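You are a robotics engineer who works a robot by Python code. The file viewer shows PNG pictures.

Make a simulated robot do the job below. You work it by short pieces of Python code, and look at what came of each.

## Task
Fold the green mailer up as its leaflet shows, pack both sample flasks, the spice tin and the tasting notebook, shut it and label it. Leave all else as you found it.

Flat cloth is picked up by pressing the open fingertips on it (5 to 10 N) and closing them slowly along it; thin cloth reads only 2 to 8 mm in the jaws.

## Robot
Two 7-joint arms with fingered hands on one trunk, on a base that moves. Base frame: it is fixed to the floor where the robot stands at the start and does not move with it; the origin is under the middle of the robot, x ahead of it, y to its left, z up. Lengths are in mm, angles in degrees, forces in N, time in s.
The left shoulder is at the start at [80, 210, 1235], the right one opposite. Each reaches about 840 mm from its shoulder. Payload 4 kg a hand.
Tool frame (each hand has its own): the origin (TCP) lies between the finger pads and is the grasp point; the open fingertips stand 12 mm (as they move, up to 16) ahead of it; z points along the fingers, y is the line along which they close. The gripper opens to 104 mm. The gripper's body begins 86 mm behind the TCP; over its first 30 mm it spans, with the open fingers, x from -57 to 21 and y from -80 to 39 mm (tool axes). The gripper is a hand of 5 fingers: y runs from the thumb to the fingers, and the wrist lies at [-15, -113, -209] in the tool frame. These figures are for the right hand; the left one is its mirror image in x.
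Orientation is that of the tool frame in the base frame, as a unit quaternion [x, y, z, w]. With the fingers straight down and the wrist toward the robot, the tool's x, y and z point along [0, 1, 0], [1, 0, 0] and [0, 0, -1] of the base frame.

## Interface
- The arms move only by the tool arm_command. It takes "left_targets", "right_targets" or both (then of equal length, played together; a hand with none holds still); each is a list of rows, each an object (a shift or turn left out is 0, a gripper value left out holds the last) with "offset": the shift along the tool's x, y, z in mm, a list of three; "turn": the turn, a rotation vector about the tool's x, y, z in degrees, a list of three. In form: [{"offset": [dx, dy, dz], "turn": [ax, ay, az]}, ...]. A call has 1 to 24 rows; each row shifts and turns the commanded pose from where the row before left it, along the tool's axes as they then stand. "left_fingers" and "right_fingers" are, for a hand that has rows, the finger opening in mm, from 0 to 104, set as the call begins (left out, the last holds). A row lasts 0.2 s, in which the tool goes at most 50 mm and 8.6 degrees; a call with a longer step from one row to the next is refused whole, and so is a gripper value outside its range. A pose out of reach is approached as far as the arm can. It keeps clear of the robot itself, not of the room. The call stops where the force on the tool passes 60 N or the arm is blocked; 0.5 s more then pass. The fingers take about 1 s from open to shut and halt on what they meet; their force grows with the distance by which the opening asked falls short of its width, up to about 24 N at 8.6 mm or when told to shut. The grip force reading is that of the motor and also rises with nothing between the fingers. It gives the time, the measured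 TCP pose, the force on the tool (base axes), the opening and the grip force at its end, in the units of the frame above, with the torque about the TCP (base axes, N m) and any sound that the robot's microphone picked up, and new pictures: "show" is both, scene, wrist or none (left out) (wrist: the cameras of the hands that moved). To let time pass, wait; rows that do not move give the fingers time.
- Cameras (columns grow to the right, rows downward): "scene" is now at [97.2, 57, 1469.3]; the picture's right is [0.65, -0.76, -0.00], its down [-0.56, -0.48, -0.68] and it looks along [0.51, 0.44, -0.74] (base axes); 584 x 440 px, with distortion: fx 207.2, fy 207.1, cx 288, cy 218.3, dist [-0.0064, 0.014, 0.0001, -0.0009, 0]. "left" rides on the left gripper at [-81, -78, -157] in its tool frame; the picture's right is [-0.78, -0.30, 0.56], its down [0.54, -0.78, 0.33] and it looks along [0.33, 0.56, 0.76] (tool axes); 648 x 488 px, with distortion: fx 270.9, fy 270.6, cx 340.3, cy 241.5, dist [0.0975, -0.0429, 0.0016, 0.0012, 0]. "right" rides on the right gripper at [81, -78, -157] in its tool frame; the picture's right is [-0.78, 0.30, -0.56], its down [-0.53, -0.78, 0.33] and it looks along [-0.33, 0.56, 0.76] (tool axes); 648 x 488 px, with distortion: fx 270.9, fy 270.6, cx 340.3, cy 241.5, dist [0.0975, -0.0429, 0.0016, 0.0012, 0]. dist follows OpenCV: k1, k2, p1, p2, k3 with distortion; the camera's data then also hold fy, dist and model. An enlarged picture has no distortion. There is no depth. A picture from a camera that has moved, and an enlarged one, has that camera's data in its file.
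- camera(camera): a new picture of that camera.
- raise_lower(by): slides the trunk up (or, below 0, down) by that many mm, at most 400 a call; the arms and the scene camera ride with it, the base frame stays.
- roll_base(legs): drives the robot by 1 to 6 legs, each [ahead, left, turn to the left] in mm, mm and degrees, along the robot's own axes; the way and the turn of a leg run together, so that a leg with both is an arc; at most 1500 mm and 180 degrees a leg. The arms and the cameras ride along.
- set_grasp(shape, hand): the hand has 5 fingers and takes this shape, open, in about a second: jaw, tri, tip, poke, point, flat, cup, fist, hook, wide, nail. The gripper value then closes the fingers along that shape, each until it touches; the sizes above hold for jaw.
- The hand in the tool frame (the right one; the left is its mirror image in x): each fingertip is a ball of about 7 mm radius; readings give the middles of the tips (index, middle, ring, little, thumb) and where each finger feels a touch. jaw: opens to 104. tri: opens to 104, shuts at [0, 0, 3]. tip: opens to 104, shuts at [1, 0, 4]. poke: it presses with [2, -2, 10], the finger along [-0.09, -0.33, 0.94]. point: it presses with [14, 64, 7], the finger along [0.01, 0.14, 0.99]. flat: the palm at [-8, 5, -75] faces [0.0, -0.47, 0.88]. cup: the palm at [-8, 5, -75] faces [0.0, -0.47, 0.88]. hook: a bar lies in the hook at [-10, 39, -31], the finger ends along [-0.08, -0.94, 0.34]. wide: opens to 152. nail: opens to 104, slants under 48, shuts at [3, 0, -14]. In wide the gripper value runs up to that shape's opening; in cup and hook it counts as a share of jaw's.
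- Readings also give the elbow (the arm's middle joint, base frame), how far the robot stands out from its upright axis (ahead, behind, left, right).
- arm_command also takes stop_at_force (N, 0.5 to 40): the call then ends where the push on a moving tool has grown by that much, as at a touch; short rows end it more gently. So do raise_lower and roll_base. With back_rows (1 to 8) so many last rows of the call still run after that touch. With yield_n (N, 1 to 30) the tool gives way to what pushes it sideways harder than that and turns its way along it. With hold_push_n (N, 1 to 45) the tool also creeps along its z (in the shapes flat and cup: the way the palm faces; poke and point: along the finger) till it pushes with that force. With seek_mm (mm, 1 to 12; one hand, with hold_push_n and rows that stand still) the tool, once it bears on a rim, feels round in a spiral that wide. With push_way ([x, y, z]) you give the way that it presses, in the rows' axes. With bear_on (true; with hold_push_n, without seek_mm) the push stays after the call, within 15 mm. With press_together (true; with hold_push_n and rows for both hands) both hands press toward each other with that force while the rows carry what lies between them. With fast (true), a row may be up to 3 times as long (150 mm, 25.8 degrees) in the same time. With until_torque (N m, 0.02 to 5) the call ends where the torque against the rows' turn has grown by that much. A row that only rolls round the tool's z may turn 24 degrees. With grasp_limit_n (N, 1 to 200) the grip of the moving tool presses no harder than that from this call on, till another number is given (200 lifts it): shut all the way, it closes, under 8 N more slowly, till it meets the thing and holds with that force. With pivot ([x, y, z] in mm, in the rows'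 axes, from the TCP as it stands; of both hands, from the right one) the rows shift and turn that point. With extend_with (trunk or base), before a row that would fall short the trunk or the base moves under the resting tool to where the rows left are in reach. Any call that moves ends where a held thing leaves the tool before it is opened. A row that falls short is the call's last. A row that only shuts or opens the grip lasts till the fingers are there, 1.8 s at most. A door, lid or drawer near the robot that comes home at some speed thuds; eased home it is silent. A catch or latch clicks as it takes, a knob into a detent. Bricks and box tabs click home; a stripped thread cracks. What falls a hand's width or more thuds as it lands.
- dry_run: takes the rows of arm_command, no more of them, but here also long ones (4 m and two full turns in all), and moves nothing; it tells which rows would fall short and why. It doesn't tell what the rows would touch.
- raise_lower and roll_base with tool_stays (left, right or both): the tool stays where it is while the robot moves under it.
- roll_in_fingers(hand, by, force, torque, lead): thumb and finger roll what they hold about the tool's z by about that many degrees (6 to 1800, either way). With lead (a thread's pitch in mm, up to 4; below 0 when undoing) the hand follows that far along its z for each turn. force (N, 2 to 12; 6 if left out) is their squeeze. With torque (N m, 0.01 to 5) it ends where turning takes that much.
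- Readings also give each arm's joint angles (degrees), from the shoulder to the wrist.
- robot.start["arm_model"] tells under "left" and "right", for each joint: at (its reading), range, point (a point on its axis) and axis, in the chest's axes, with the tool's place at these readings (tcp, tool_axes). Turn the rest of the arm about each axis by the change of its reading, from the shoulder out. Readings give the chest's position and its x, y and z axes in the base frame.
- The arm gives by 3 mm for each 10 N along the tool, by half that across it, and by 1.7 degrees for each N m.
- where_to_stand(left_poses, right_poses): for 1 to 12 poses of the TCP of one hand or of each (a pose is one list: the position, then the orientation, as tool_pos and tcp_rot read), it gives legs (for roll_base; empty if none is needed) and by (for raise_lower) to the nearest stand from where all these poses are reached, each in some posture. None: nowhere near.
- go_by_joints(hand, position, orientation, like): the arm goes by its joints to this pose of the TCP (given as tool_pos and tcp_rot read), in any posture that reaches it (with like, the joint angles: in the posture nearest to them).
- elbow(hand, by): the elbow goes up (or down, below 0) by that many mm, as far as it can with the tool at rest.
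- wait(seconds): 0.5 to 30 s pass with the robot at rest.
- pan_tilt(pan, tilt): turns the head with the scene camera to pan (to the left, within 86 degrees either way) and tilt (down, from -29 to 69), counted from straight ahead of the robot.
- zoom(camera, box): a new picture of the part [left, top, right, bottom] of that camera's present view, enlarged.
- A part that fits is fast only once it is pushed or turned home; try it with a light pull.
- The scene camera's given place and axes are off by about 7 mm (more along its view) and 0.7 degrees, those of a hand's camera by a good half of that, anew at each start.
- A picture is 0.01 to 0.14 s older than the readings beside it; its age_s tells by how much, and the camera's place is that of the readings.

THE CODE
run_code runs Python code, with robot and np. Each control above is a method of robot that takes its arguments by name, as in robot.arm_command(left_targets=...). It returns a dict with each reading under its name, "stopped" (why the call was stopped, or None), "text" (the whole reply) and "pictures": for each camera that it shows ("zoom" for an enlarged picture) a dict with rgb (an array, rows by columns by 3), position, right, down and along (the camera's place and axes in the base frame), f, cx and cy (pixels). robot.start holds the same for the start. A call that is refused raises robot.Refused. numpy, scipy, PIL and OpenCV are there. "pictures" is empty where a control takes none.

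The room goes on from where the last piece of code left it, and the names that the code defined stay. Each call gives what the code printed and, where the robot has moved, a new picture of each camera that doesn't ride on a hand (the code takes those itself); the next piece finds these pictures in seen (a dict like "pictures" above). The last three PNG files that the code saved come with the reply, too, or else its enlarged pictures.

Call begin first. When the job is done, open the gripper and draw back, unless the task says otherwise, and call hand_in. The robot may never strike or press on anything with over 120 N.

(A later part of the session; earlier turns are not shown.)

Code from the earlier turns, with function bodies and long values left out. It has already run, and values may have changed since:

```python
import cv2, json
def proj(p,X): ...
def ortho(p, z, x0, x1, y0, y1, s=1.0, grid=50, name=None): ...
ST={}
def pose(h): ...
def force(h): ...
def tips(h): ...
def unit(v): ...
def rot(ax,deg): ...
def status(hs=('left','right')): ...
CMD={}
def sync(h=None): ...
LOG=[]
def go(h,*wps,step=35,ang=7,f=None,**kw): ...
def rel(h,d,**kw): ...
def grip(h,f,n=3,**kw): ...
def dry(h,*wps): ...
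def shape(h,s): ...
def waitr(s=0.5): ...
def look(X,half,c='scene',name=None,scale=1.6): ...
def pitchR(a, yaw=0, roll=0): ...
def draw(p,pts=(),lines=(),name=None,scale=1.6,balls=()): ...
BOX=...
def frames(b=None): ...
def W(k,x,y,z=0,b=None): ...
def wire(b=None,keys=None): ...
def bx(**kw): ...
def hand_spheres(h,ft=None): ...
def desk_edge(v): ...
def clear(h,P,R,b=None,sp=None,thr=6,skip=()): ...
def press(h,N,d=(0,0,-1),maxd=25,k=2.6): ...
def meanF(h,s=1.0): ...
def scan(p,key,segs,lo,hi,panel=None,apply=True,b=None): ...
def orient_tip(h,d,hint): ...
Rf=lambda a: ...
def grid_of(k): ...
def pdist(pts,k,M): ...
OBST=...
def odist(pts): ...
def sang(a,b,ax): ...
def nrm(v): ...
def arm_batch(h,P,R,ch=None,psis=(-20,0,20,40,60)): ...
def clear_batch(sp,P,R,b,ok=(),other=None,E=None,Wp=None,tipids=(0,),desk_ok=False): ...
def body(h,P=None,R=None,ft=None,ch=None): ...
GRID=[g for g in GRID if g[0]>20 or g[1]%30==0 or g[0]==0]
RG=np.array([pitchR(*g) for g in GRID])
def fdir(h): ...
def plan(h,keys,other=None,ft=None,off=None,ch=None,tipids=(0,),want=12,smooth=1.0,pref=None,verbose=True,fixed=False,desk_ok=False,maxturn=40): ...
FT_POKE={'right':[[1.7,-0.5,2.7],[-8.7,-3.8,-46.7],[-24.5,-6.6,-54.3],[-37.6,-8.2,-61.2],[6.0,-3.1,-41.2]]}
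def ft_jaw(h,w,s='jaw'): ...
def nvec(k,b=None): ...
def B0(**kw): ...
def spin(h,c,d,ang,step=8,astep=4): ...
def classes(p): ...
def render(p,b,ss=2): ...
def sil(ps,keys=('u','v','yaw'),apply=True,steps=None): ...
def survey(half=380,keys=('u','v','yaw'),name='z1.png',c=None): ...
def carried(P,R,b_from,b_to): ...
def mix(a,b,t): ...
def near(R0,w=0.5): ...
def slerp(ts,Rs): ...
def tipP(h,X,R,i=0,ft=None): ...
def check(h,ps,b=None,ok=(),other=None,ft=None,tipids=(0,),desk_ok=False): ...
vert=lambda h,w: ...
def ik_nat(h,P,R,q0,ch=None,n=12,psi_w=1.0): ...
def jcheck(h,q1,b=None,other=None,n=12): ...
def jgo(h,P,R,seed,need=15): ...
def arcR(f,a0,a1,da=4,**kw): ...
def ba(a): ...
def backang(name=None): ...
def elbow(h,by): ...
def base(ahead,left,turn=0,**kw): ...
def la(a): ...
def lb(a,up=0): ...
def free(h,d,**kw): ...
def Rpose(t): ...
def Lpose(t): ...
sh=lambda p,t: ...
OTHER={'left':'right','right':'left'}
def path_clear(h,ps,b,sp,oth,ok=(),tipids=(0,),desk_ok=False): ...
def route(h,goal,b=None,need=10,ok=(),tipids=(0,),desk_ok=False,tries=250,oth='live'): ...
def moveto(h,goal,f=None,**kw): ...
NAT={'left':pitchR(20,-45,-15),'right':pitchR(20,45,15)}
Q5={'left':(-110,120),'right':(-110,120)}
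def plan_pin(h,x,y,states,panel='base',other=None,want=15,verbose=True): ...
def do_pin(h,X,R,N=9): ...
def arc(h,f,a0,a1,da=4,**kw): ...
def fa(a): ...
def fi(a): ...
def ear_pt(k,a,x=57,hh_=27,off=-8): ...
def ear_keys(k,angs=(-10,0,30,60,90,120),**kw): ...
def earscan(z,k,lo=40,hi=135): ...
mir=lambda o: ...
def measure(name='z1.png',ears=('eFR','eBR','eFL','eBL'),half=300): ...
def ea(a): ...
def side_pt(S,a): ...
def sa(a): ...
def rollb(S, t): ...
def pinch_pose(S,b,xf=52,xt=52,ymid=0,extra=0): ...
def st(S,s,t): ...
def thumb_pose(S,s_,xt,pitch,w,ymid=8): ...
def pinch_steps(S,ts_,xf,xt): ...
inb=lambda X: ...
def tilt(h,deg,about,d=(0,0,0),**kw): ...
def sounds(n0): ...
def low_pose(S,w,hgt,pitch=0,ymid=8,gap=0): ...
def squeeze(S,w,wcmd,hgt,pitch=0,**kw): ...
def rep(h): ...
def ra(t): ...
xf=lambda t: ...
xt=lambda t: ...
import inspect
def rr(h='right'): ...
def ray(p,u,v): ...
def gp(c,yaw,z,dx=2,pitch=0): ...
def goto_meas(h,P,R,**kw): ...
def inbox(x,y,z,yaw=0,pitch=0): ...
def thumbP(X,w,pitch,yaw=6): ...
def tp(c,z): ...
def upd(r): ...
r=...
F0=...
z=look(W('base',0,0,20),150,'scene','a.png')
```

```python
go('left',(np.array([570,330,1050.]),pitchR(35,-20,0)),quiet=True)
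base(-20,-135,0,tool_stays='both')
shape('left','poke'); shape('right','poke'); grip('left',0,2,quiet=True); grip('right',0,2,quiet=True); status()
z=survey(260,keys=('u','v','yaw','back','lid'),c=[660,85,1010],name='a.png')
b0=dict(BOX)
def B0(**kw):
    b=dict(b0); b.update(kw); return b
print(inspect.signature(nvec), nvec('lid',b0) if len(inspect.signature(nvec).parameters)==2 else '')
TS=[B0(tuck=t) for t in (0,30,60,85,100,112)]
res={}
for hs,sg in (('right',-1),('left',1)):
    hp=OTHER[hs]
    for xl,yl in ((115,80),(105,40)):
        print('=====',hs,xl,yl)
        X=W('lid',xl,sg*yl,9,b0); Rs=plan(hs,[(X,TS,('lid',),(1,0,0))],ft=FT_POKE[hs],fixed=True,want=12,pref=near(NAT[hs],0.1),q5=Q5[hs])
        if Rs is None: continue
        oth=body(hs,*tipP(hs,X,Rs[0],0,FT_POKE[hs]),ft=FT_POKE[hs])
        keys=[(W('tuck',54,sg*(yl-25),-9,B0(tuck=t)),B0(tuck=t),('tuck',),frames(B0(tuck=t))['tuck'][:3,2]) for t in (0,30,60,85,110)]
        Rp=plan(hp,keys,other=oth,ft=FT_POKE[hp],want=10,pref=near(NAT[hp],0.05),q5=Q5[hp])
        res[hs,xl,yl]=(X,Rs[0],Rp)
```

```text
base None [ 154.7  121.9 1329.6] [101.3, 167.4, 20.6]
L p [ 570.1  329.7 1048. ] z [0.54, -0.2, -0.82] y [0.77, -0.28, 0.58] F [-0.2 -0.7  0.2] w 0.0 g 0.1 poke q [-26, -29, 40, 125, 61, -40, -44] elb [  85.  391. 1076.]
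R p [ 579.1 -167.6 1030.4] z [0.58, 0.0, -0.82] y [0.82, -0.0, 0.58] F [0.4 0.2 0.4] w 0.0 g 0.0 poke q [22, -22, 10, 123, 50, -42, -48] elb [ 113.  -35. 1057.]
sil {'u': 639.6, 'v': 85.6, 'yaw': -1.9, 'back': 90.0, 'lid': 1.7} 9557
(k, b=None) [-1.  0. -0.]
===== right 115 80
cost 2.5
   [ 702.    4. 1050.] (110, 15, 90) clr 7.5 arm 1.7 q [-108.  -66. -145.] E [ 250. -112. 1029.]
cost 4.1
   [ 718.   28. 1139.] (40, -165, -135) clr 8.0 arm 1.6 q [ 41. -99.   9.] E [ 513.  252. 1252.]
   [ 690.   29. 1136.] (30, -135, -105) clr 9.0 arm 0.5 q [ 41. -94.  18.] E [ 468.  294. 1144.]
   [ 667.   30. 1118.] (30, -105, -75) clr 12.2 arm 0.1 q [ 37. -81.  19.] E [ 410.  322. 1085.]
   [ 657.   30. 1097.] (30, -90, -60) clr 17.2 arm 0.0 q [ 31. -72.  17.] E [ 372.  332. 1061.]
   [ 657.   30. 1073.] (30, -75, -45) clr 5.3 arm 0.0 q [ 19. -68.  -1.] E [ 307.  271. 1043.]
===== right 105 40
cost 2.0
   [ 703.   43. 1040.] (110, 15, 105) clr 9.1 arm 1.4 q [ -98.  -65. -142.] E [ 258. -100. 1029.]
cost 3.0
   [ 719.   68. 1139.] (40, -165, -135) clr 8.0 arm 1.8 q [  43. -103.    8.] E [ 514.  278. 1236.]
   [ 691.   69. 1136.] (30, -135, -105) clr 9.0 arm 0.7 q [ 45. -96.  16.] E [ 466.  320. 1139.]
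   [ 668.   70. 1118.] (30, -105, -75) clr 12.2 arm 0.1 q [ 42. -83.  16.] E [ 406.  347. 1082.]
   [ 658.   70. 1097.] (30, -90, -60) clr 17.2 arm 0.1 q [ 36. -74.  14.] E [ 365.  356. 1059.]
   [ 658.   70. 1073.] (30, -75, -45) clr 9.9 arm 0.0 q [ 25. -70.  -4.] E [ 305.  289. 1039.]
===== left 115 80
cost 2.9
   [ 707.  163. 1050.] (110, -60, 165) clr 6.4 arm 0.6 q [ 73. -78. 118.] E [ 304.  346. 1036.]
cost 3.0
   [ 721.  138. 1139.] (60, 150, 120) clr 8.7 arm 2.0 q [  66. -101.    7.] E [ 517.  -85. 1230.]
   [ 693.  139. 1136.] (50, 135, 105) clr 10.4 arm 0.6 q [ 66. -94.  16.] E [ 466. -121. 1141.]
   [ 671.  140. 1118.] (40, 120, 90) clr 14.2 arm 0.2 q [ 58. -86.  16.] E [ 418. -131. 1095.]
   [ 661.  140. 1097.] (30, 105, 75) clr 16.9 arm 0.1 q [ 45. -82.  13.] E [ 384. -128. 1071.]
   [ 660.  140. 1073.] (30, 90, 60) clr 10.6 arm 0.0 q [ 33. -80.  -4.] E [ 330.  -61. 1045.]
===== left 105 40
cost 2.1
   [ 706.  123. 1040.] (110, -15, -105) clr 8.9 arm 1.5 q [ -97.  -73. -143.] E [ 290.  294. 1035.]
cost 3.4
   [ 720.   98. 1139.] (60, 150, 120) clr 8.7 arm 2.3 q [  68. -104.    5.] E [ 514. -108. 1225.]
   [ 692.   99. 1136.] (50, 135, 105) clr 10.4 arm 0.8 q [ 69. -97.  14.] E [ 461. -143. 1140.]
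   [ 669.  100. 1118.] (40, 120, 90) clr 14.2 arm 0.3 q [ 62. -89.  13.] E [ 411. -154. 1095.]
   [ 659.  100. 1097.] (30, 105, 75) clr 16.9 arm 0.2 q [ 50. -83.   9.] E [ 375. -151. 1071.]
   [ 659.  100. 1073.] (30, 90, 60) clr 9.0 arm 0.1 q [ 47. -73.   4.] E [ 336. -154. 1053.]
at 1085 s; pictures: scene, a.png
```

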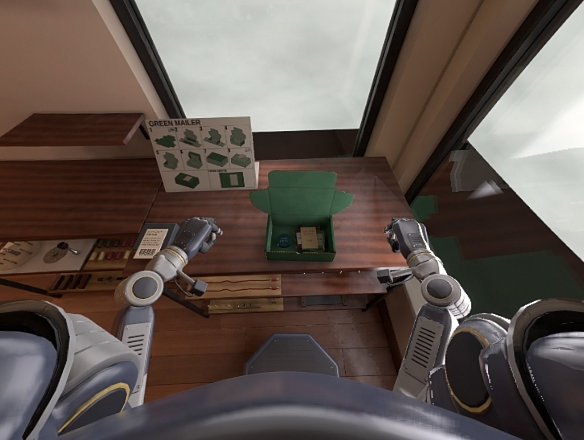

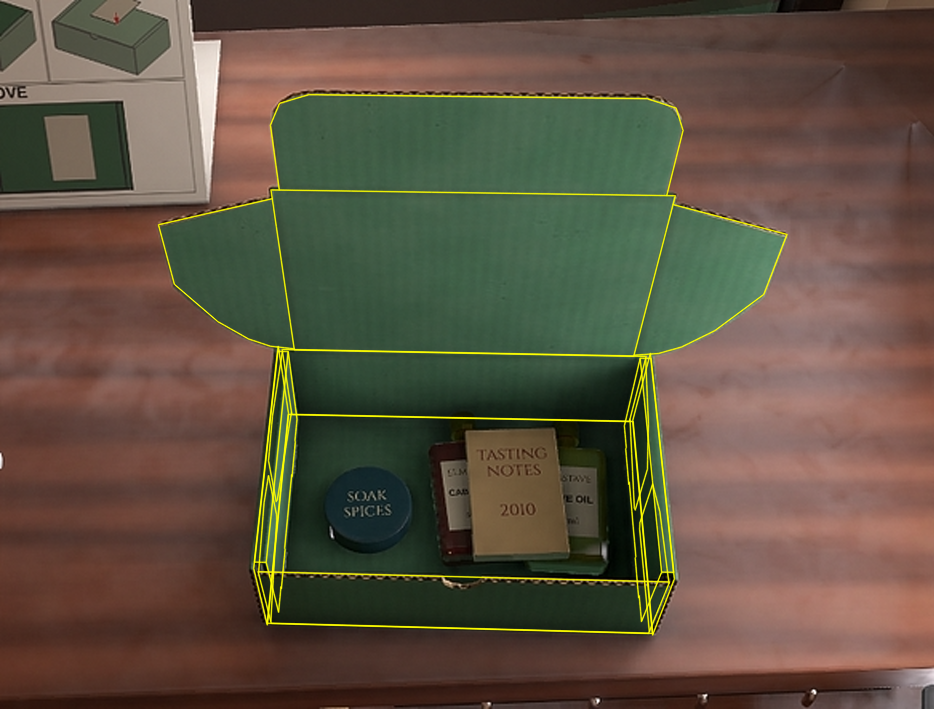

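```python
def best_fixed(h,X,states,ok,d,ft=None,tip=0,other=None,n=6,want=12,qlim=(90,100,110),wd=0.7):
    ft=ft if ft is not None else FT_POKE[h]; sp=hand_spheres(h,ft); P=np.array(X,float)-RG@np.array(ft[tip],float); ac,E,Wp,Q=arm_batch(h,P,RG)
    idx=np.where(np.isfinite(ac)&(np.abs(Q)<np.array(qlim)).all(1))[0]
    cl=np.min([clear_batch(sp,P[idx],RG[idx],b,ok,other,E[idx],Wp[idx],(tip,)) for b in states],0)
    dl=np.einsum('nji,j->ni',RG[idx],unit(d)); al=dl@fdir(h)
    c=ac[idx]*0.5+((want-cl).clip(0)/want)**2*6+wd*(1-al)+0.8*(dl@unit([0,0.94,0.33])).clip(0)**2
    o=np.argsort(c)[:n]
    for i in o: print(GRID[idx[i]],'c',c[i].round(2),'clr',cl[i].round(1),'align',al[i].round(2),'q',Q[idx[i]].round(),'E',E[idx[i]].round(),'W',Wp[idx[i]].round())
    return [RG[idx[i]] for i in o]
for xl,yl in ((100,-85),(100,-60),(85,-60)):
    print(xl,yl); best_fixed('right',W('lid',xl,yl,9,b0),TS,('lid',),(1,0,0),n=4)
```

```text
100 -85
(110, 45, -180) c 0.8 clr 10.9 align 0.48 q [ 68. -60. 110.] E [ 229. -103. 1028.] W [ 522. -158. 1068.]
(110, 45, 165) c 1.93 clr 6.9 align 0.43 q [ 64. -48.  99.] E [ 207.  -96. 1028.] W [ 504. -135. 1060.]
(110, 60, -180) c 1.98 clr 6.6 align 0.31 q [ 75. -78. 101.] E [ 280. -122. 1033.] W [ 569. -199. 1068.]
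(110, -30, -135) c 2.97 clr 5.0 align 0.59 q [-69. -44. -61.] E [ 233. -132. 1030.] W [ 469.   55. 1048.]
100 -60
(110, 60, -180) c 1.98 clr 6.6 align 0.31 q [ 73. -75. 102.] E [ 277. -114. 1032.] W [ 569. -174. 1068.]
(110, -30, -135) c 2.96 clr 5.0 align 0.59 q [-70. -47. -60.] E [ 245. -120. 1029.] W [ 469.   80. 1048.]
(110, -15, -135) c 3.62 clr 4.4 align 0.71 q [-59. -25. -71.] E [ 211. -147. 1034.] W [ 463.   18. 1048.]
(110, 60, 165) c 5.49 clr 1.5 align 0.24 q [ 71. -64.  91.] E [ 251. -106. 1028.] W [ 546. -157. 1060.]
85 -60
(110, 45, -180) c 0.77 clr 11.2 align 0.48 q [ 67. -56. 109.] E [ 226.  -97. 1027.] W [ 523. -133. 1053.]
(110, -15, -150) c 0.8 clr 12.6 align 0.72 q [-58. -37. -84.] E [ 225. -137. 1031.] W [ 465.   44. 1047.]
(110, -30, -150) c 1.2 clr 8.9 align 0.62 q [-67. -58. -73.] E [ 262. -104. 1029.] W [ 479.  105. 1047.]
(100, -30, -135) c 1.22 clr 8.5 align 0.67 q [-54. -51. -69.] E [ 251. -120. 1029.] W [ 475.   77. 1073.]
at 1085 s; pictures: none, as the robot has not moved
```

```python
for xl,yl in ((95,-85),(88,-60)):
    print(xl,yl); best_fixed('right',W('lid',xl,yl,9,b0),TS,('lid',),(1,0,0),n=5,qlim=(125,100,70))
for g in ((90,0,-90),(90,15,-90),(90,0,90),(100,0,-105)):
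    R=pitchR(*g); P=tipP('right',W('lid',90,-70,9,b0),R,0,FT_POKE['right'])[0]; ac,E,Wp,Q=arm_batch('right',P[None],R[None]); print(g,R[:,0].round(1),Q.round(),Wp.round(),clear('right',P,R,B0(tuck=112),thr=14))
```

```text
95 -85
(110, -30, -135) c 1.41 clr 8.6 align 0.59 q [-70. -44. -59.] E [ 233. -132. 1030.] W [ 469.   55. 1043.]
(110, -30, -120) c 3.21 clr 4.9 align 0.57 q [-85. -34. -34.] E [ 218. -140. 1032.] W [ 464.   33. 1024.]
(110, -15, -120) c 5.98 clr 3.6 align 0.71 q [-95.  -8. -22.] E [ 190. -156. 1038.] W [ 463.  -30. 1024.]
(110, 45, 135) c 6.53 clr 1.5 align 0.37 q [ 75. -21.  62.] E [ 180.  -90. 1032.] W [ 480.  -94. 1021.]
(100, 45, 120) c 7.08 clr 1.5 align 0.41 q [ 49. -15.  70.] E [ 174.  -89. 1033.] W [ 475.  -79. 1034.]
88 -60
(110, -15, -135) c 1.28 clr 14.3 align 0.71 q [-63. -24. -66.] E [ 211. -146. 1034.] W [ 463.   18. 1036.]
(110, -30, -135) c 1.39 clr 8.6 align 0.59 q [-73. -47. -57.] E [ 244. -119. 1029.] W [ 470.   80. 1036.]
(100, -30, -135) c 2.38 clr 5.7 align 0.67 q [-54. -51. -70.] E [ 252. -120. 1029.] W [ 475.   77. 1076.]
(110, -30, -120) c 3.57 clr 4.3 align 0.57 q [-86. -37. -32.] E [ 230. -130. 1030.] W [ 465.   58. 1017.]
(110, 45, 135) c 6.67 clr 1.8 align 0.37 q [ 74. -16.  61.] E [ 181.  -88. 1032.] W [ 481.  -69. 1014.]
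(90, 0, -90) [-0.  0. -1.] [[0. 0. 0.]] [[ 491.  -99. 1041.]] {('lid', 10): 5.3, ('lid', 0): 0.6, ('tuck', 11): 11.8, ('tuck', 12): -4.2, ('tuck', 2): -1.9, ('tuck', 13): -5.4, ('tuck', 3): 3.4, ('tuck', 20): 12.0, ('sR', 23): 13.6}
(90, 15, -90) [-0.  0. -1.] [[0. 0. 0.]] [[ 527. -150. 1041.]] {('lid', 10): 6.6, ('lid', 0): 1.1, ('tuck', 11): 12.5, ('tuck', 12): -4.5, ('tuck', 2): -0.2, ('tuck', 13): -6.5, ('tuck', 3): 2.2}
(90, 0, 90) [0. 0. 1.] [[0. 0. 0.]] [[ 491.  126. 1008.]] {('lid', 10): 4.8, ('lid', 0): 0.4}
(100, 0, -105) [ 0.2 -0.3 -1. ] [[102. -22. 161.]] [[ 486.  -91. 1032.]] {('lid', 10): 4.8, ('lid', 0): 0.4, ('tuck', 12): 6.8, ('tuck', 2): 8.5, ('tuck', 13): -5.2, ('tuck', 3): 7.6}
at 1085 s; pictures: none, as the robot has not moved
```

```python
def fw_pose(h,y,w=0,depth=24,pitch=10,b=None):
    b=b or b0; X=W('front',75-depth,0,0,b)+frames(b)['base'][:3,1]*y; R=pitchR(pitch,b['yaw'],0); return (X-R[:,2]*3,R)
def wing_pt(S,a,x=42,y=43,off=9,b=None):
    bb=dict(b or b0); bb['wing'+S]=a; return W('wing'+S,x,(-y if S=='L' else y),-off,bb),bb
def wing_keys(S,angs=(0,30,60,90,123)):
    return [(wing_pt(S,a)[0],wing_pt(S,a)[1],('wing'+S,),nvec('wing'+S,wing_pt(S,a)[1])) for a in angs]
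for y in (55,):
    PH=fw_pose('right',y); print(PH[0],clear('right',*PH,B0(wingL=125),sp=hand_spheres('right',ft_jaw('right',30)),thr=15))
    oth=body('right',*PH,ft=ft_jaw('right',4))
    RWL=plan('left',wing_keys('L'),other=oth,ft=FT_POKE['left'],want=10,pref=near(NAT['left'],0.08),q5=Q5['left'])
PH2=fw_pose('left',-55); oth=body('left',*PH2,ft=ft_jaw('left',4))
RWR=plan('right',wing_keys('R'),other=oth,ft=FT_POKE['right'],want=10,pref=near(NAT['right'],0.08),q5=Q5['right'])
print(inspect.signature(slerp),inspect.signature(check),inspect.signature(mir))
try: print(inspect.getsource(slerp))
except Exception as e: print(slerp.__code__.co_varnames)
```

```text
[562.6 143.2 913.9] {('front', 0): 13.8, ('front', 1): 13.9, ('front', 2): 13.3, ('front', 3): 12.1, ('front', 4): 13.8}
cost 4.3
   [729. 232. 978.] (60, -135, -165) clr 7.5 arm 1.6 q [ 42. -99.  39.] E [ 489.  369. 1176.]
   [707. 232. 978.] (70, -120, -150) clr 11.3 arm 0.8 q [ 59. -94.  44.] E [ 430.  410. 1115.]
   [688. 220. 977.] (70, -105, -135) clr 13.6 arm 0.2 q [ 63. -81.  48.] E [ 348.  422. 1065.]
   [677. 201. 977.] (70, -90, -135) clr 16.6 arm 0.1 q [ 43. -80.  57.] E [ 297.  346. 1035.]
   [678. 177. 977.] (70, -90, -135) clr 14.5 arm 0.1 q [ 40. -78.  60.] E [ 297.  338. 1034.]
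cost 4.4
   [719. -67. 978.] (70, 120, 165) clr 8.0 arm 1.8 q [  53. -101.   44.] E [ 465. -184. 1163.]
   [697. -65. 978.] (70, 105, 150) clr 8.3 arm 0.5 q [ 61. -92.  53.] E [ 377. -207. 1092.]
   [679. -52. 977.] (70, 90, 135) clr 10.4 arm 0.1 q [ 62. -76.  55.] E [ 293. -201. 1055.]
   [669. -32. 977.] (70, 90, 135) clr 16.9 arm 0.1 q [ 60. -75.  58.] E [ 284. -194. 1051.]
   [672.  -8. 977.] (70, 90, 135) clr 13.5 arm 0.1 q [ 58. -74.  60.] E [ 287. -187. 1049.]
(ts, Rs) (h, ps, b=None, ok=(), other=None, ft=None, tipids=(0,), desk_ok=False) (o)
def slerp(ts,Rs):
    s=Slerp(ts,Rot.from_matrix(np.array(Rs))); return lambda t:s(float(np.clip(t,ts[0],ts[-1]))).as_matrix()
at 1085 s; pictures: none, as the robot has not moved
```

```python
shape('right','jaw'); grip('right',34,3,quiet=True)
PH=fw_pose('right',55); moveto('right',(PH[0]+[0,0,50],PH[1]))
goto_meas('right',PH[0]+[0,0,20],PH[1],step=8); waitr(0.5); goto_meas('right',*PH,step=5); F0r=meanF('right',0.6); print(pose('right')[0],PH[0],ST.get('right_touch'))
grip('right',0,5,grasp_limit_n=200,quiet=True); print(ST['right_width'],ST['right_grasp_force'],meanF('right',0.5)-F0r)
rel('right',(0,0,-2.5),step=1,quiet=True); print(meanF('right',0.5)-F0r)
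AW=(0,30,60,90,123); RfL=slerp(AW,RWL)
def wl(a,off=9,**kw): return tipP('left',wing_pt('L',a,off=off,**kw)[0],RfL(a),0,FT_POKE['left'])
moveto('left',wl(0,20),ok=('wingL',)); status()
z=look(W('lid',40,100,0),170,'scene','a.png')
```

```text
[564.6 143.  915.1] [562.6 143.2 913.9] None
0.1 23.7 [0.8 0.4 0.1]
[1.9 0.7 3.8]
L p [742.9 235.5 981.3] z [-0.61, -0.61, -0.5] y [0.52, 0.15, -0.84] F [-0.2  0.2  0.9] w 0.0 g 0.0 poke q [-3, 68, 38, 18, -14, -96, 26] elb [ 504.  304. 1203.]
R p [562.6 144.7 913.5] z [0.18, -0.0, -0.98] y [0.98, -0.03, 0.18] F [-1.3  0.   6.6] w 0.1 g 23.5 jaw q [54, -23, -86, 98, -50, -55, 38] elb [ 151.   -4. 1057.]
at 1104 s; pictures: scene, a.png
```

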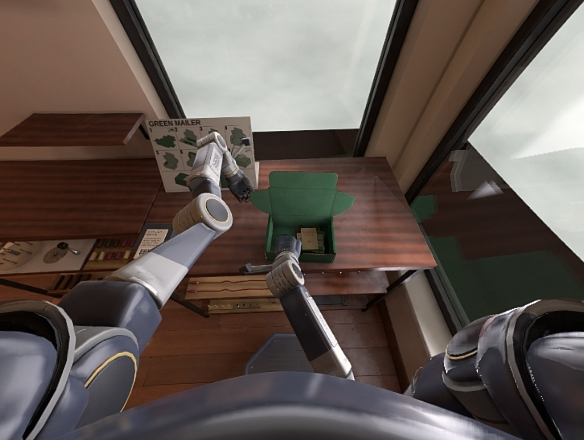

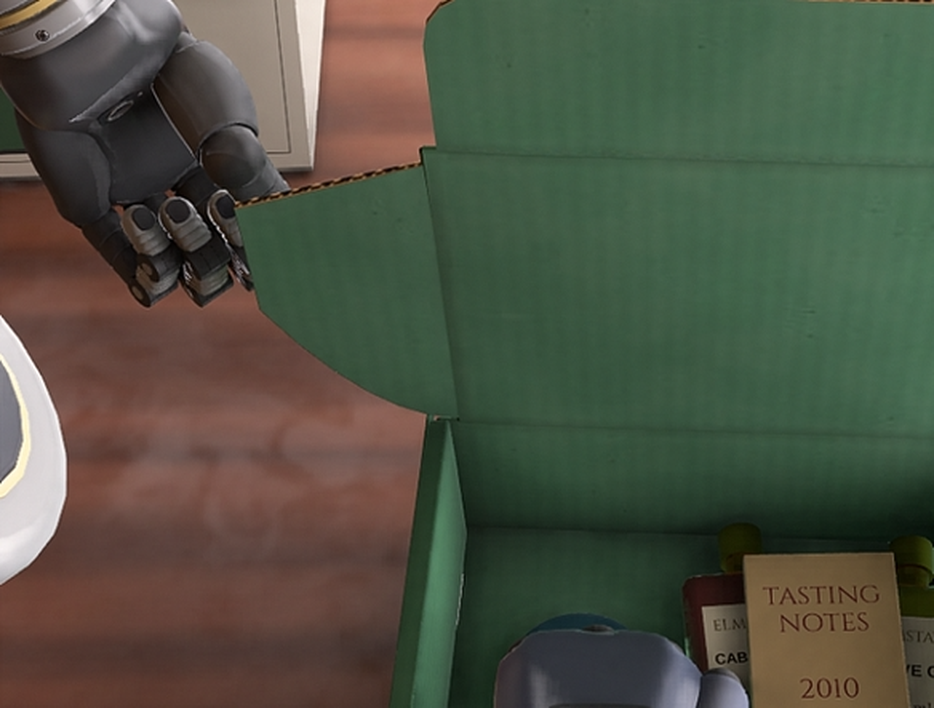

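```python
F0=meanF('left',0.6); n0=len(LOG)
for a in (0,8,16,24,32):
    go('left',wl(a),step=4,ang=4,quiet=True); F=meanF('left',0.5)-F0
    print(a,F,(tips('left')[0]-wing_pt('L',a)[0]).round(1),ST.get('left_touch',[None])[0],force('right'))
    if np.linalg.norm(F)>9: break
BOX.update(wingL=25)
z=look(W('lid',80,40,0),230,'scene'); sil(z,('wingL','lid'),steps=[10,4]); draw(z,lines=wire(),name='a.png'); print(sounds(n0))
```

```text
0 [0.4 0.5 0.8] [2.9 0.8 0.2] None [-1.1 -0.2  5.2]
8 [ 0.8 -0.5  0.9] [ 3.3 -0.4  0.5] [2.1, -2.7, 7.1] [-1.2 -0.4  4.5]
16 [ 1.6 -0.7  1.4] [ 4.2 -0.3 -0.2] [2.8, 0.9, 9.4] [-1.1 -0.6  5.2]
24 [2.9 1.3 1.9] [ 3.2 -0.8 -1.8] [2.6, 1.6, 8.6] [-1.2  0.2  5.4]
32 [1.9 2.6 0.4] [ 4.1  1.5 -0.9] [2.4, 2.2, 8.9] [-1.6  0.6  5.4]
sil {'wingL': 19.4, 'lid': 7.2} 12128
[]
at 1111 s; pictures: scene, a.png
```

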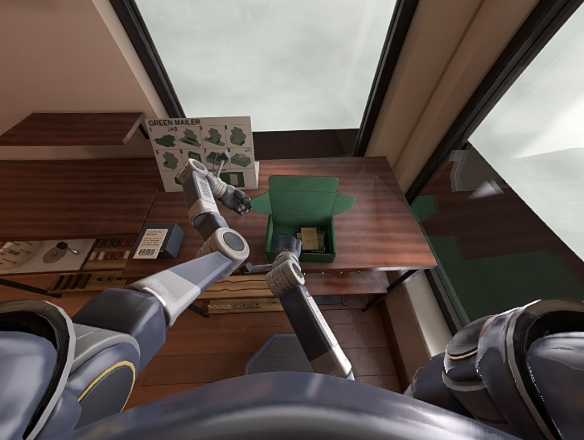

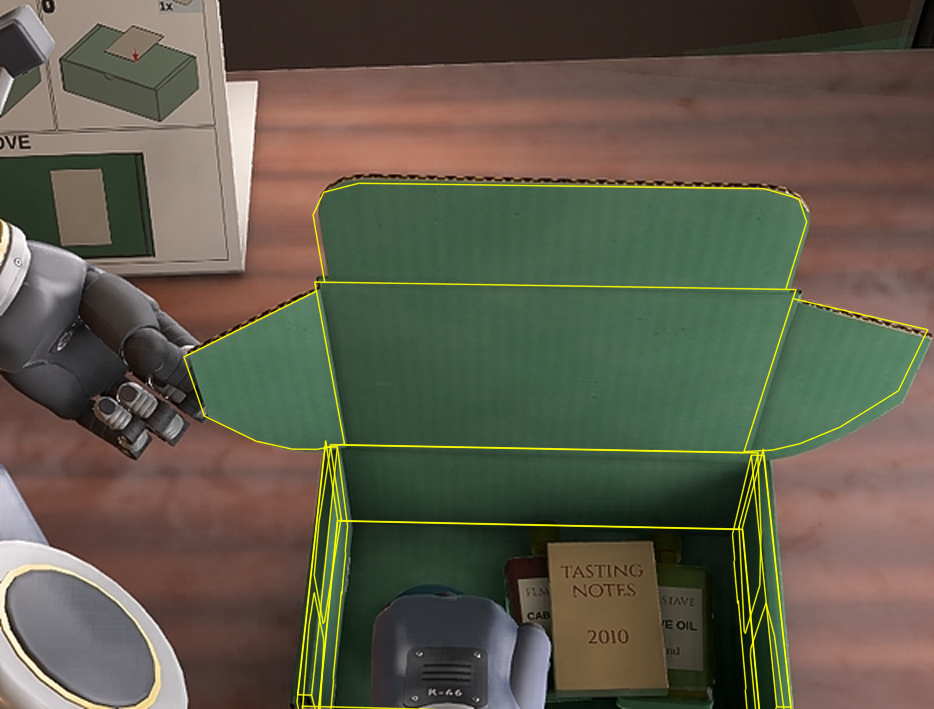

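```python
prev=32
for a in (50,70,90,108,124):
    arc('left',wl,prev,a); prev=a; F=meanF('left',0.5)-F0
    print(a,F,(tips('left')[0]-wing_pt('L',a)[0]).round(1),ST.get('left_touch',[None])[0],force('right'))
    if np.linalg.norm(F)>9: break
BOX.update(wingL=prev-6,lid=2)
z=look(W('lid',80,40,0),230,'scene'); draw(z,lines=wire(),name='a.png'); print(sounds(n0))
```

```text
50 [2.4 2.2 0.6] [3.6 0.2 0.1] [3.0, 2.0, 9.7] [-3.7 -1.3  5.5]
70 [1.7 3.3 0.9] [1.6 1.1 0.4] [-2.1, -3.0, 7.1] [-0.8 -0.1  4.6]
90 [1.  2.9 0.8] [ 3.8  0.4 -1. ] [-2.5, -0.8, 8.2] [-1.6 -1.   5.5]
108 [1.2 2.4 1. ] [ 3.8  0.8 -1.3] [-4.8, 4.2, 10.7] [-1.1 -1.2  5.4]
124 [-1.   2.4  1.3] [1.9 1.6 3.1] [-4.2, 2.2, 10.6] [-0.  -1.8  4.3]
[]
at 1120 s; pictures: scene, a.png
```

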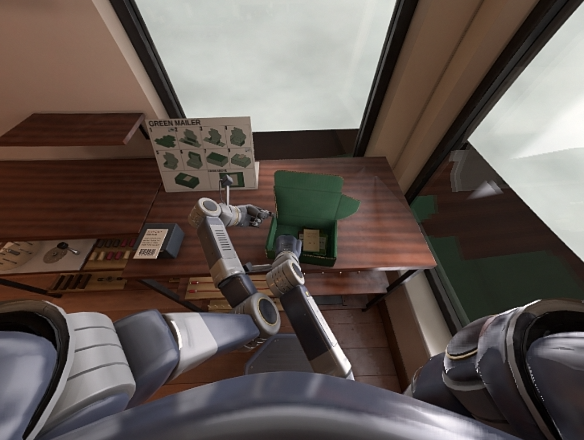

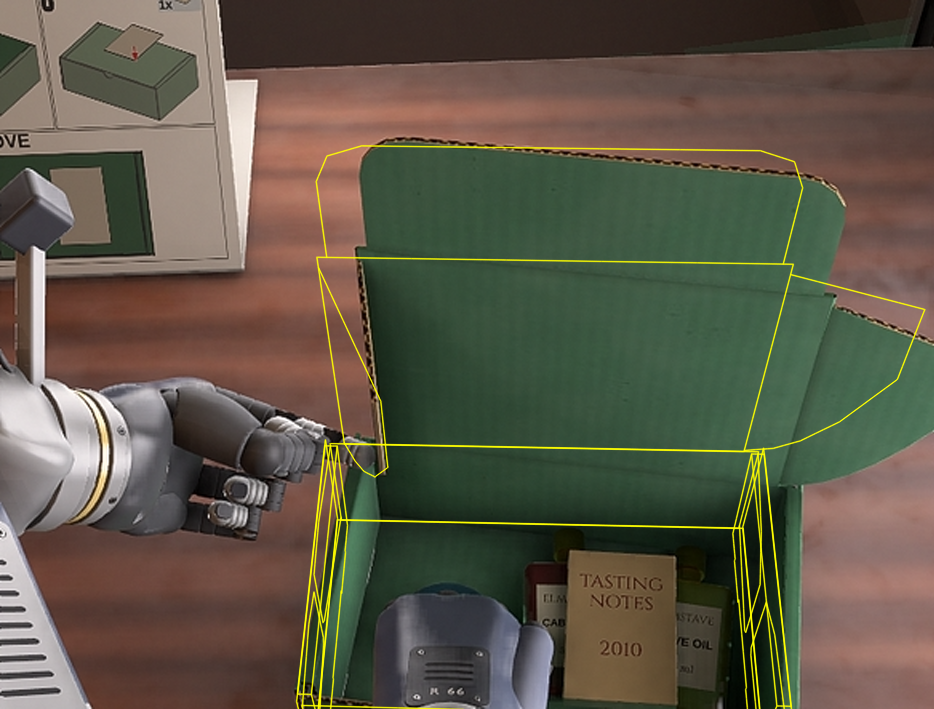

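```python
for i in range(3):
    rel('right',(0,0,-2),step=1,quiet=True); F=meanF('right',0.5)-F0r; print(F,pose('right')[0])
    if F[2]>13: break
BOX.update(wingL=97,yaw=-7,v=75,u=634)
z=look(W('lid',40,0,0),270,'scene'); sil(z,('u','v','yaw','lid')); draw(z,lines=wire(),name='a.png')
def wing_from_tip(S,h):
    L=(tips(h)[0]-frames()['lid'][:3,3])@frames()['lid'][:3,:3]; s=1 if S=='L' else -1
    o=L[1]*s-107.5; n=L[2]; r=np.hypot(o,n); return round(float(np.degrees(np.arctan2(n,o)+np.arcsin(9/r))),1), round(float(np.sqrt(r*r-81)),1), round(float(L[0]),1)
print(wing_from_tip('L','left'))
```

```text
[-1.5 -0.2  6.5] [562.4 144.2 913.3]
[-0.8 -1.3  9.5] [562.5 144.2 913.2]
[-0.7 -0.8 14.4] [563.6 142.8 912.5]
sil {'u': 632.9, 'v': 76.5, 'yaw': -8.9, 'lid': 2.0} 9464
(103.2, 44.8, 44.9)
at 1124 s; pictures: scene, a.png
```

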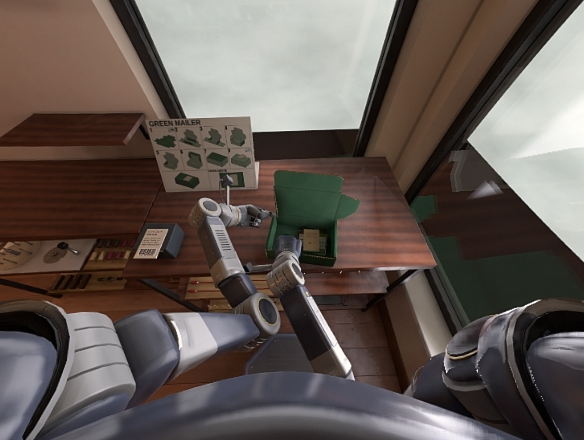

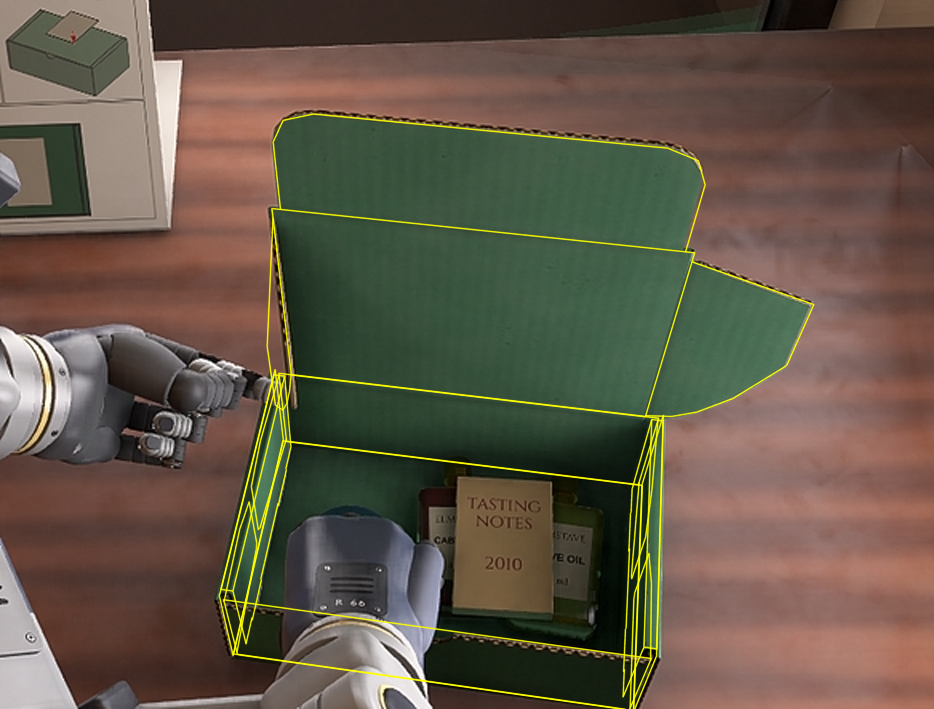

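```python
def wingview(S,angs=(90,100,110,120),name='a.png',c='scene'):
    z=look(W('lid',80,(1 if S=='L' else -1)*95,35),85,c)
    im=cv2.resize(z['rgb'],None,fx=1.6,fy=1.6,interpolation=cv2.INTER_CUBIC); s=-1 if S=='L' else 1
    for a in angs:
        b=bx(**{'wing'+S:a}); uv=(proj(z,[W('wing'+S,66,s*y,0,b) for y in (66,120)])+0.5)*1.6-0.5
        for q in uv: cv2.circle(im,(int(round(q[0])),int(round(q[1]))),2,(255,255,0),-1)
        cv2.putText(im,str(a),(int(uv[0][0])-10,int(uv[0][1])+22),0,0.45,(255,255,0),1,cv2.LINE_AA)
    for L in wire(keys=('lid',)):
        for q in (proj(z,L)+0.5)*1.6-0.5: cv2.circle(im,(int(round(q[0])),int(round(q[1]))),3,(255,0,255),-1)
    cv2.imwrite(name,im[...,::-1]); return z
wingview('L');
```

```text
at 1124 s; pictures: a.png
```

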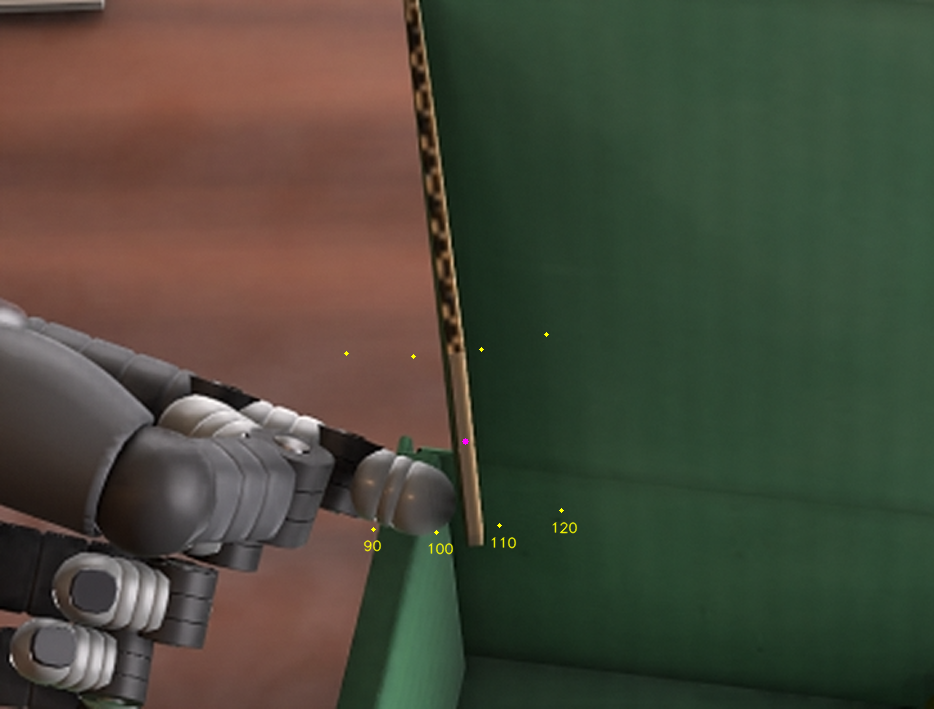

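```python
b0=dict(BOX); b0['wingL']=0
def wl2(a,off=9): 
    P,R=tipP('left',wing_pt('L',a,x=44,y=45,off=off)[0],RfL(123),0,FT_POKE['left']); return P,R
arc('left',wl2,104,122,da=3); print(meanF('left',0.5)-F0, wing_from_tip('L','left'))
wingview('L',(110,120,130),'a.png'); waitr(2.5)
arc('left',wl2,122,75,da=4); waitr(1.0); print(ST.get('left_touch'))
z=look(W('lid',40,0,0),270,'scene'); BOX['wingL']=92; sil(z,('u','v','yaw','lid'))
wingview('L',(80,90,100,110),'b.png');
```

```text
[-0.3  2.1  1.6] (123.0, 44.4, 46.2)
None
sil {'u': 633.0, 'v': 76.4, 'yaw': -8.9, 'lid': 0.8} 8852
at 1132 s; pictures: scene, a.png, b.png
```

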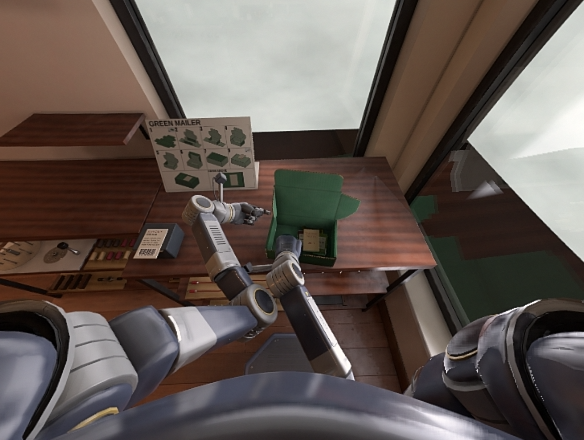

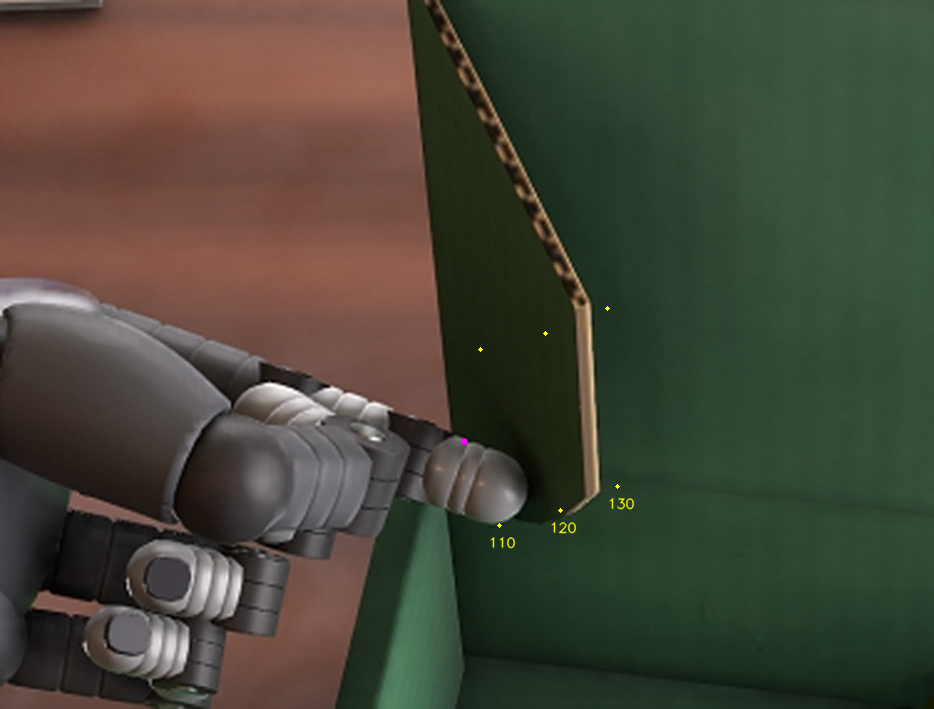

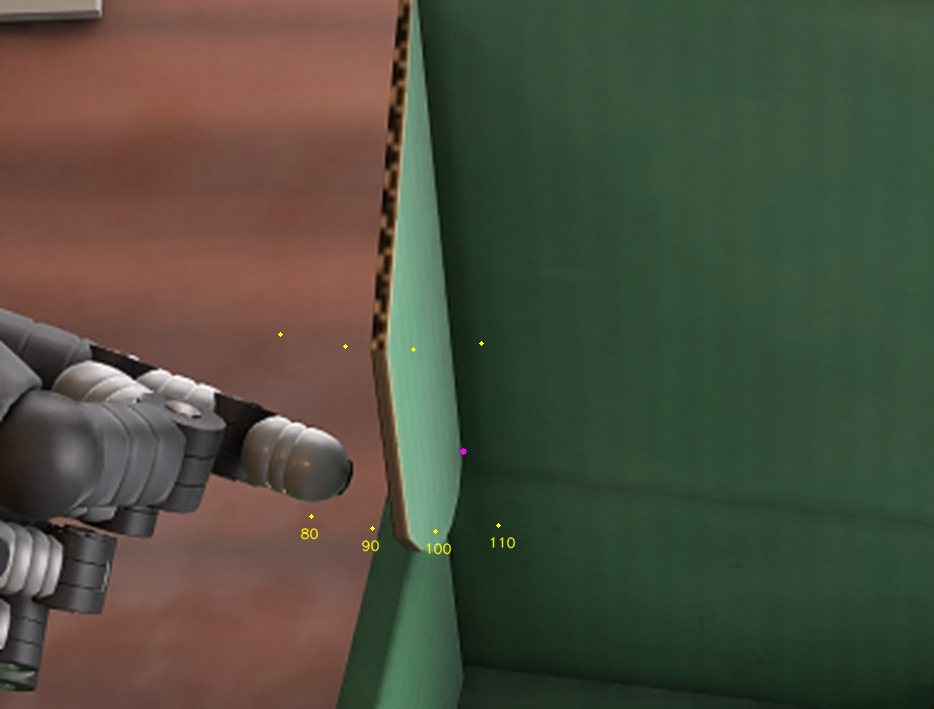

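```python
BOX['wingL']=94.7
go('left',(CMD['left'][0]+[-20,50,25],CMD['left'][1]),quiet=True)
rel('right',(0,0,8),step=2,quiet=True); grip('right',30,4,quiet=True); sync('right'); rel('right',(-5,0,55),step=12,quiet=True)
go('right',(np.array([570,-150,1030.]),pitchR(30,30,0)),quiet=True); shape('right','poke'); grip('right',0,2,quiet=True)
go('left',(np.array([600,270,1020.]),pitchR(35,-45,-45)),(np.array([560,230,1010.]),pitchR(20,-20,0)),quiet=True); shape('left','jaw'); grip('left',34,3,quiet=True)
z=look(W('lid',40,0,0),270,'scene'); sil(z,('u','v','yaw','lid')); draw(z,lines=wire(),name='a.png'); status()
b0=dict(BOX)
```

```text
sil {'u': 632.4, 'v': 76.6, 'yaw': -8.7, 'lid': 0.9} 8865
L p [ 562.6  229.7 1011.3] z [0.32, -0.12, -0.94] y [0.88, -0.32, 0.35] F [ 0.4  0.5 -0.9] w 33.3 g 0.0 jaw q [-68, -28, 43, 127, 4, -50, 18] elb [ 165.  467. 1070.]
R p [ 568.4 -148.2 1031.6] z [0.43, 0.25, -0.87] y [0.75, 0.44, 0.5] F [-0.8  0.9  0. ] w 0.0 g 0.1 poke q [33, -2, 13, 114, 64, -86, -65] elb [ 210.  -66. 1030.]
at 1149 s; pictures: scene, a.png
```

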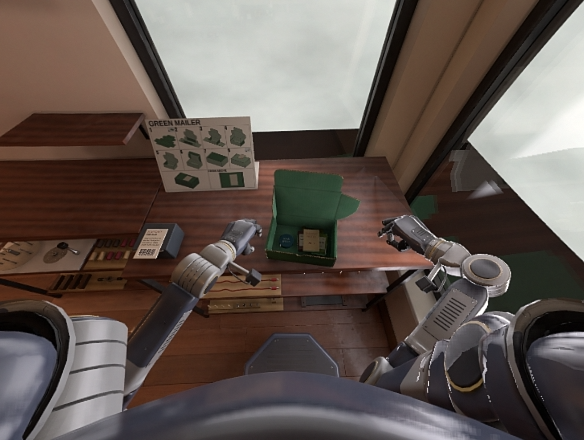

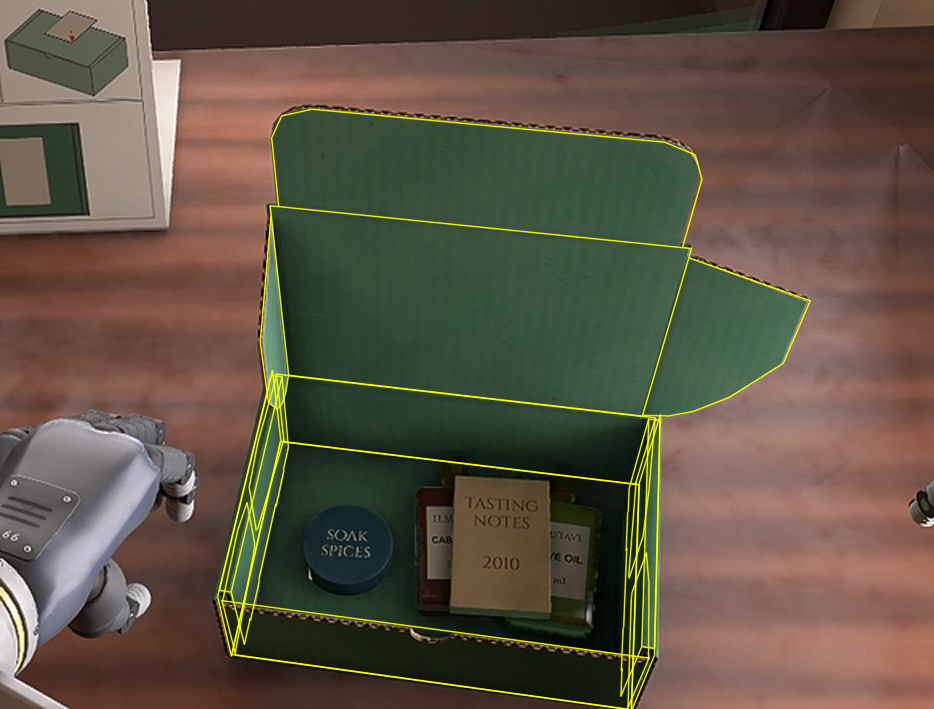

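```python
PH=fw_pose('left',-50); print(dry('left',(PH[0]+[0,0,50],PH[1]),PH)[:200])
moveto('left',(PH[0]+[0,0,50],PH[1]))
goto_meas('left',PH[0]+[0,0,20],PH[1],step=8); waitr(0.5); goto_meas('left',*PH,step=5); F0l=meanF('left',0.6); print(pose('left')[0],PH[0],ST.get('left_touch'))
grip('left',0,5,grasp_limit_n=200,quiet=True); print(ST['left_width'],ST['left_grasp_force'],meanF('left',0.5)-F0l)
b1=bx(u=636,v=110,yaw=-1.5); G=fw_pose('left',-50,b=b1); d=G[0]-PH[0]
go('left',(CMD['left'][0]+d,rot([0,0,1],2)@G[1]),step=5,ang=1.5,quiet=True); print(meanF('left',0.5)-F0l)
BOX.update(u=636,v=110,yaw=-1.5)
z=look(W('lid',40,0,0),270,'scene'); sil(z,('u','v','yaw','lid')); draw(z,lines=wire(),name='a.png'); status()
```

```text
every row is in reach
left fingertips at the last pose, as now bent (base frame): [[525.0, 227.0, 915.0], [522.0, 244.0, 915.0], [518.0, 261.0, 919.0], [515.0, 274.0, 931.0], [476.0, 223.0, 907.0]]
[549.   40.  913.7] [546.9  39.1 913.9] None
0.2 24.1 [-0.1 -0.3  0.5]
[ 0.  -1.3  0.8]
sil {'u': 622.0, 'v': 130.3, 'yaw': 14.3, 'lid': 0.7} 8988
L p [556.9  61.7 913.8] z [0.18, -0.0, -0.98] y [0.98, 0.01, 0.18] F [-0.1 -1.   0.1] w 0.2 g 24.2 jaw q [-74, 7, 21, 93, -41, -72, 57] elb [ 230.  314. 1028.]
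R p [ 567.7 -148.8 1031.4] z [0.43, 0.25, -0.87] y [0.75, 0.43, 0.5] F [ 0.1 -0.5  0. ] w 0.0 g 0.1 poke q [33, -3, 13, 114, 64, -86, -65] elb [ 210.  -66. 1030.]
at 1161 s; pictures: scene, a.png
```

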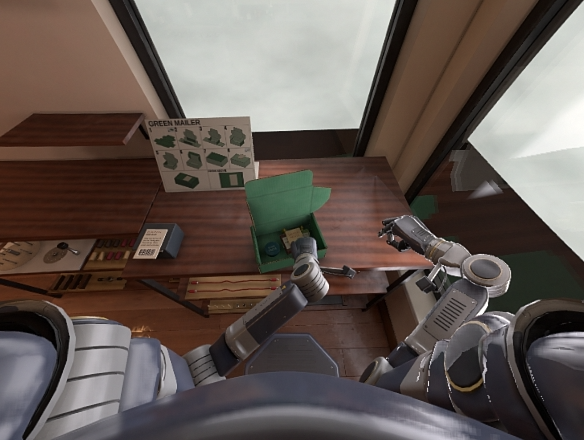

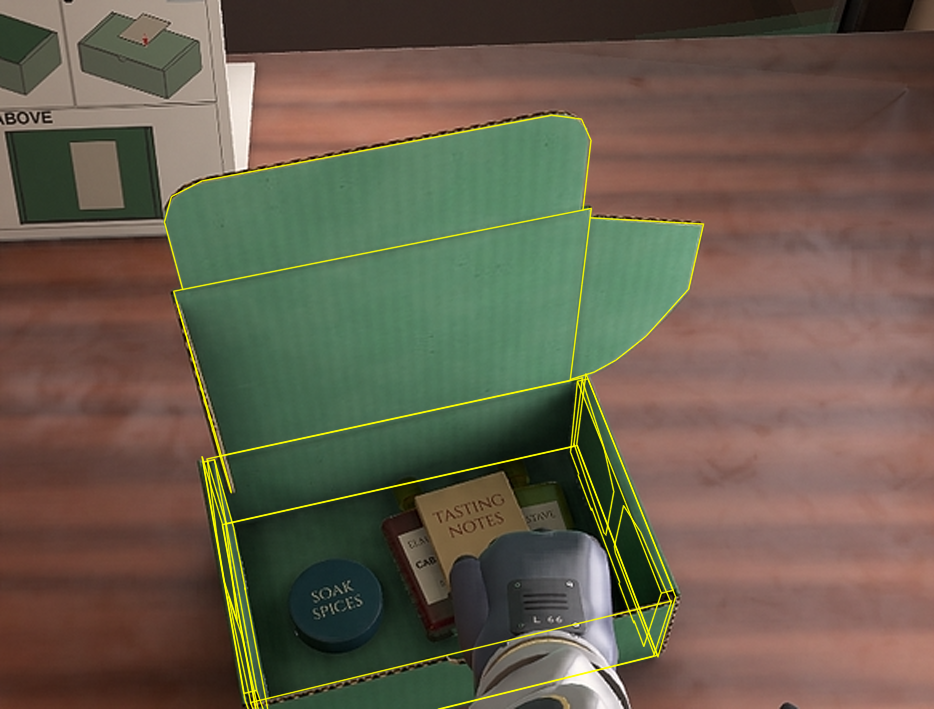

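```python
P,R=CMD['left']; go('left',(P+[6,0,0],rot([0,0,1],-16)@R),step=3,ang=2,quiet=True); print(meanF('left',0.5)-F0l)
BOX.update(u=638,v=110,yaw=0)
z=look(W('lid',40,0,0),270,'scene'); sil(z,('u','v','yaw','lid')); draw(z,lines=wire(),name='a.png'); status(); print(ST['left_fingertips'],ST.get('left_touch'))
```

```text
[ 0.6 -0.5  1.2]
sil {'u': 642.3, 'v': 109.8, 'yaw': 1.1, 'lid': 1.0} 7576
L p [563.4  62.3 914.2] z [0.17, -0.05, -0.98] y [0.95, -0.26, 0.17] F [ 0.4 -0.3  0.5] w 0.2 g 23.6 jaw q [-70, 3, 22, 98, -28, -60, 37] elb [ 226.  332. 1029.]
R p [ 567.7 -148.7 1031.4] z [0.43, 0.25, -0.87] y [0.75, 0.43, 0.5] F [-0.2  1.1  0.2] w 0.0 g 0.0 poke q [33, -2, 13, 114, 64, -86, -65] elb [ 210.  -66. 1030.]
[[-4.2, 7.2, 4.3], [12.7, 2.5, 3.8], [26.9, -0.1, -1.1], [41.9, 0.6, -13.1], [-0.8, -6.3, 2.2]] [[-4.9, 2.7, 4.0], [11.0, -2.0, 2.5], [24.7, -6.3, -0.5], None, [-0.2, -1.6, 4.0]]
at 1164 s; pictures: scene, a.png
```

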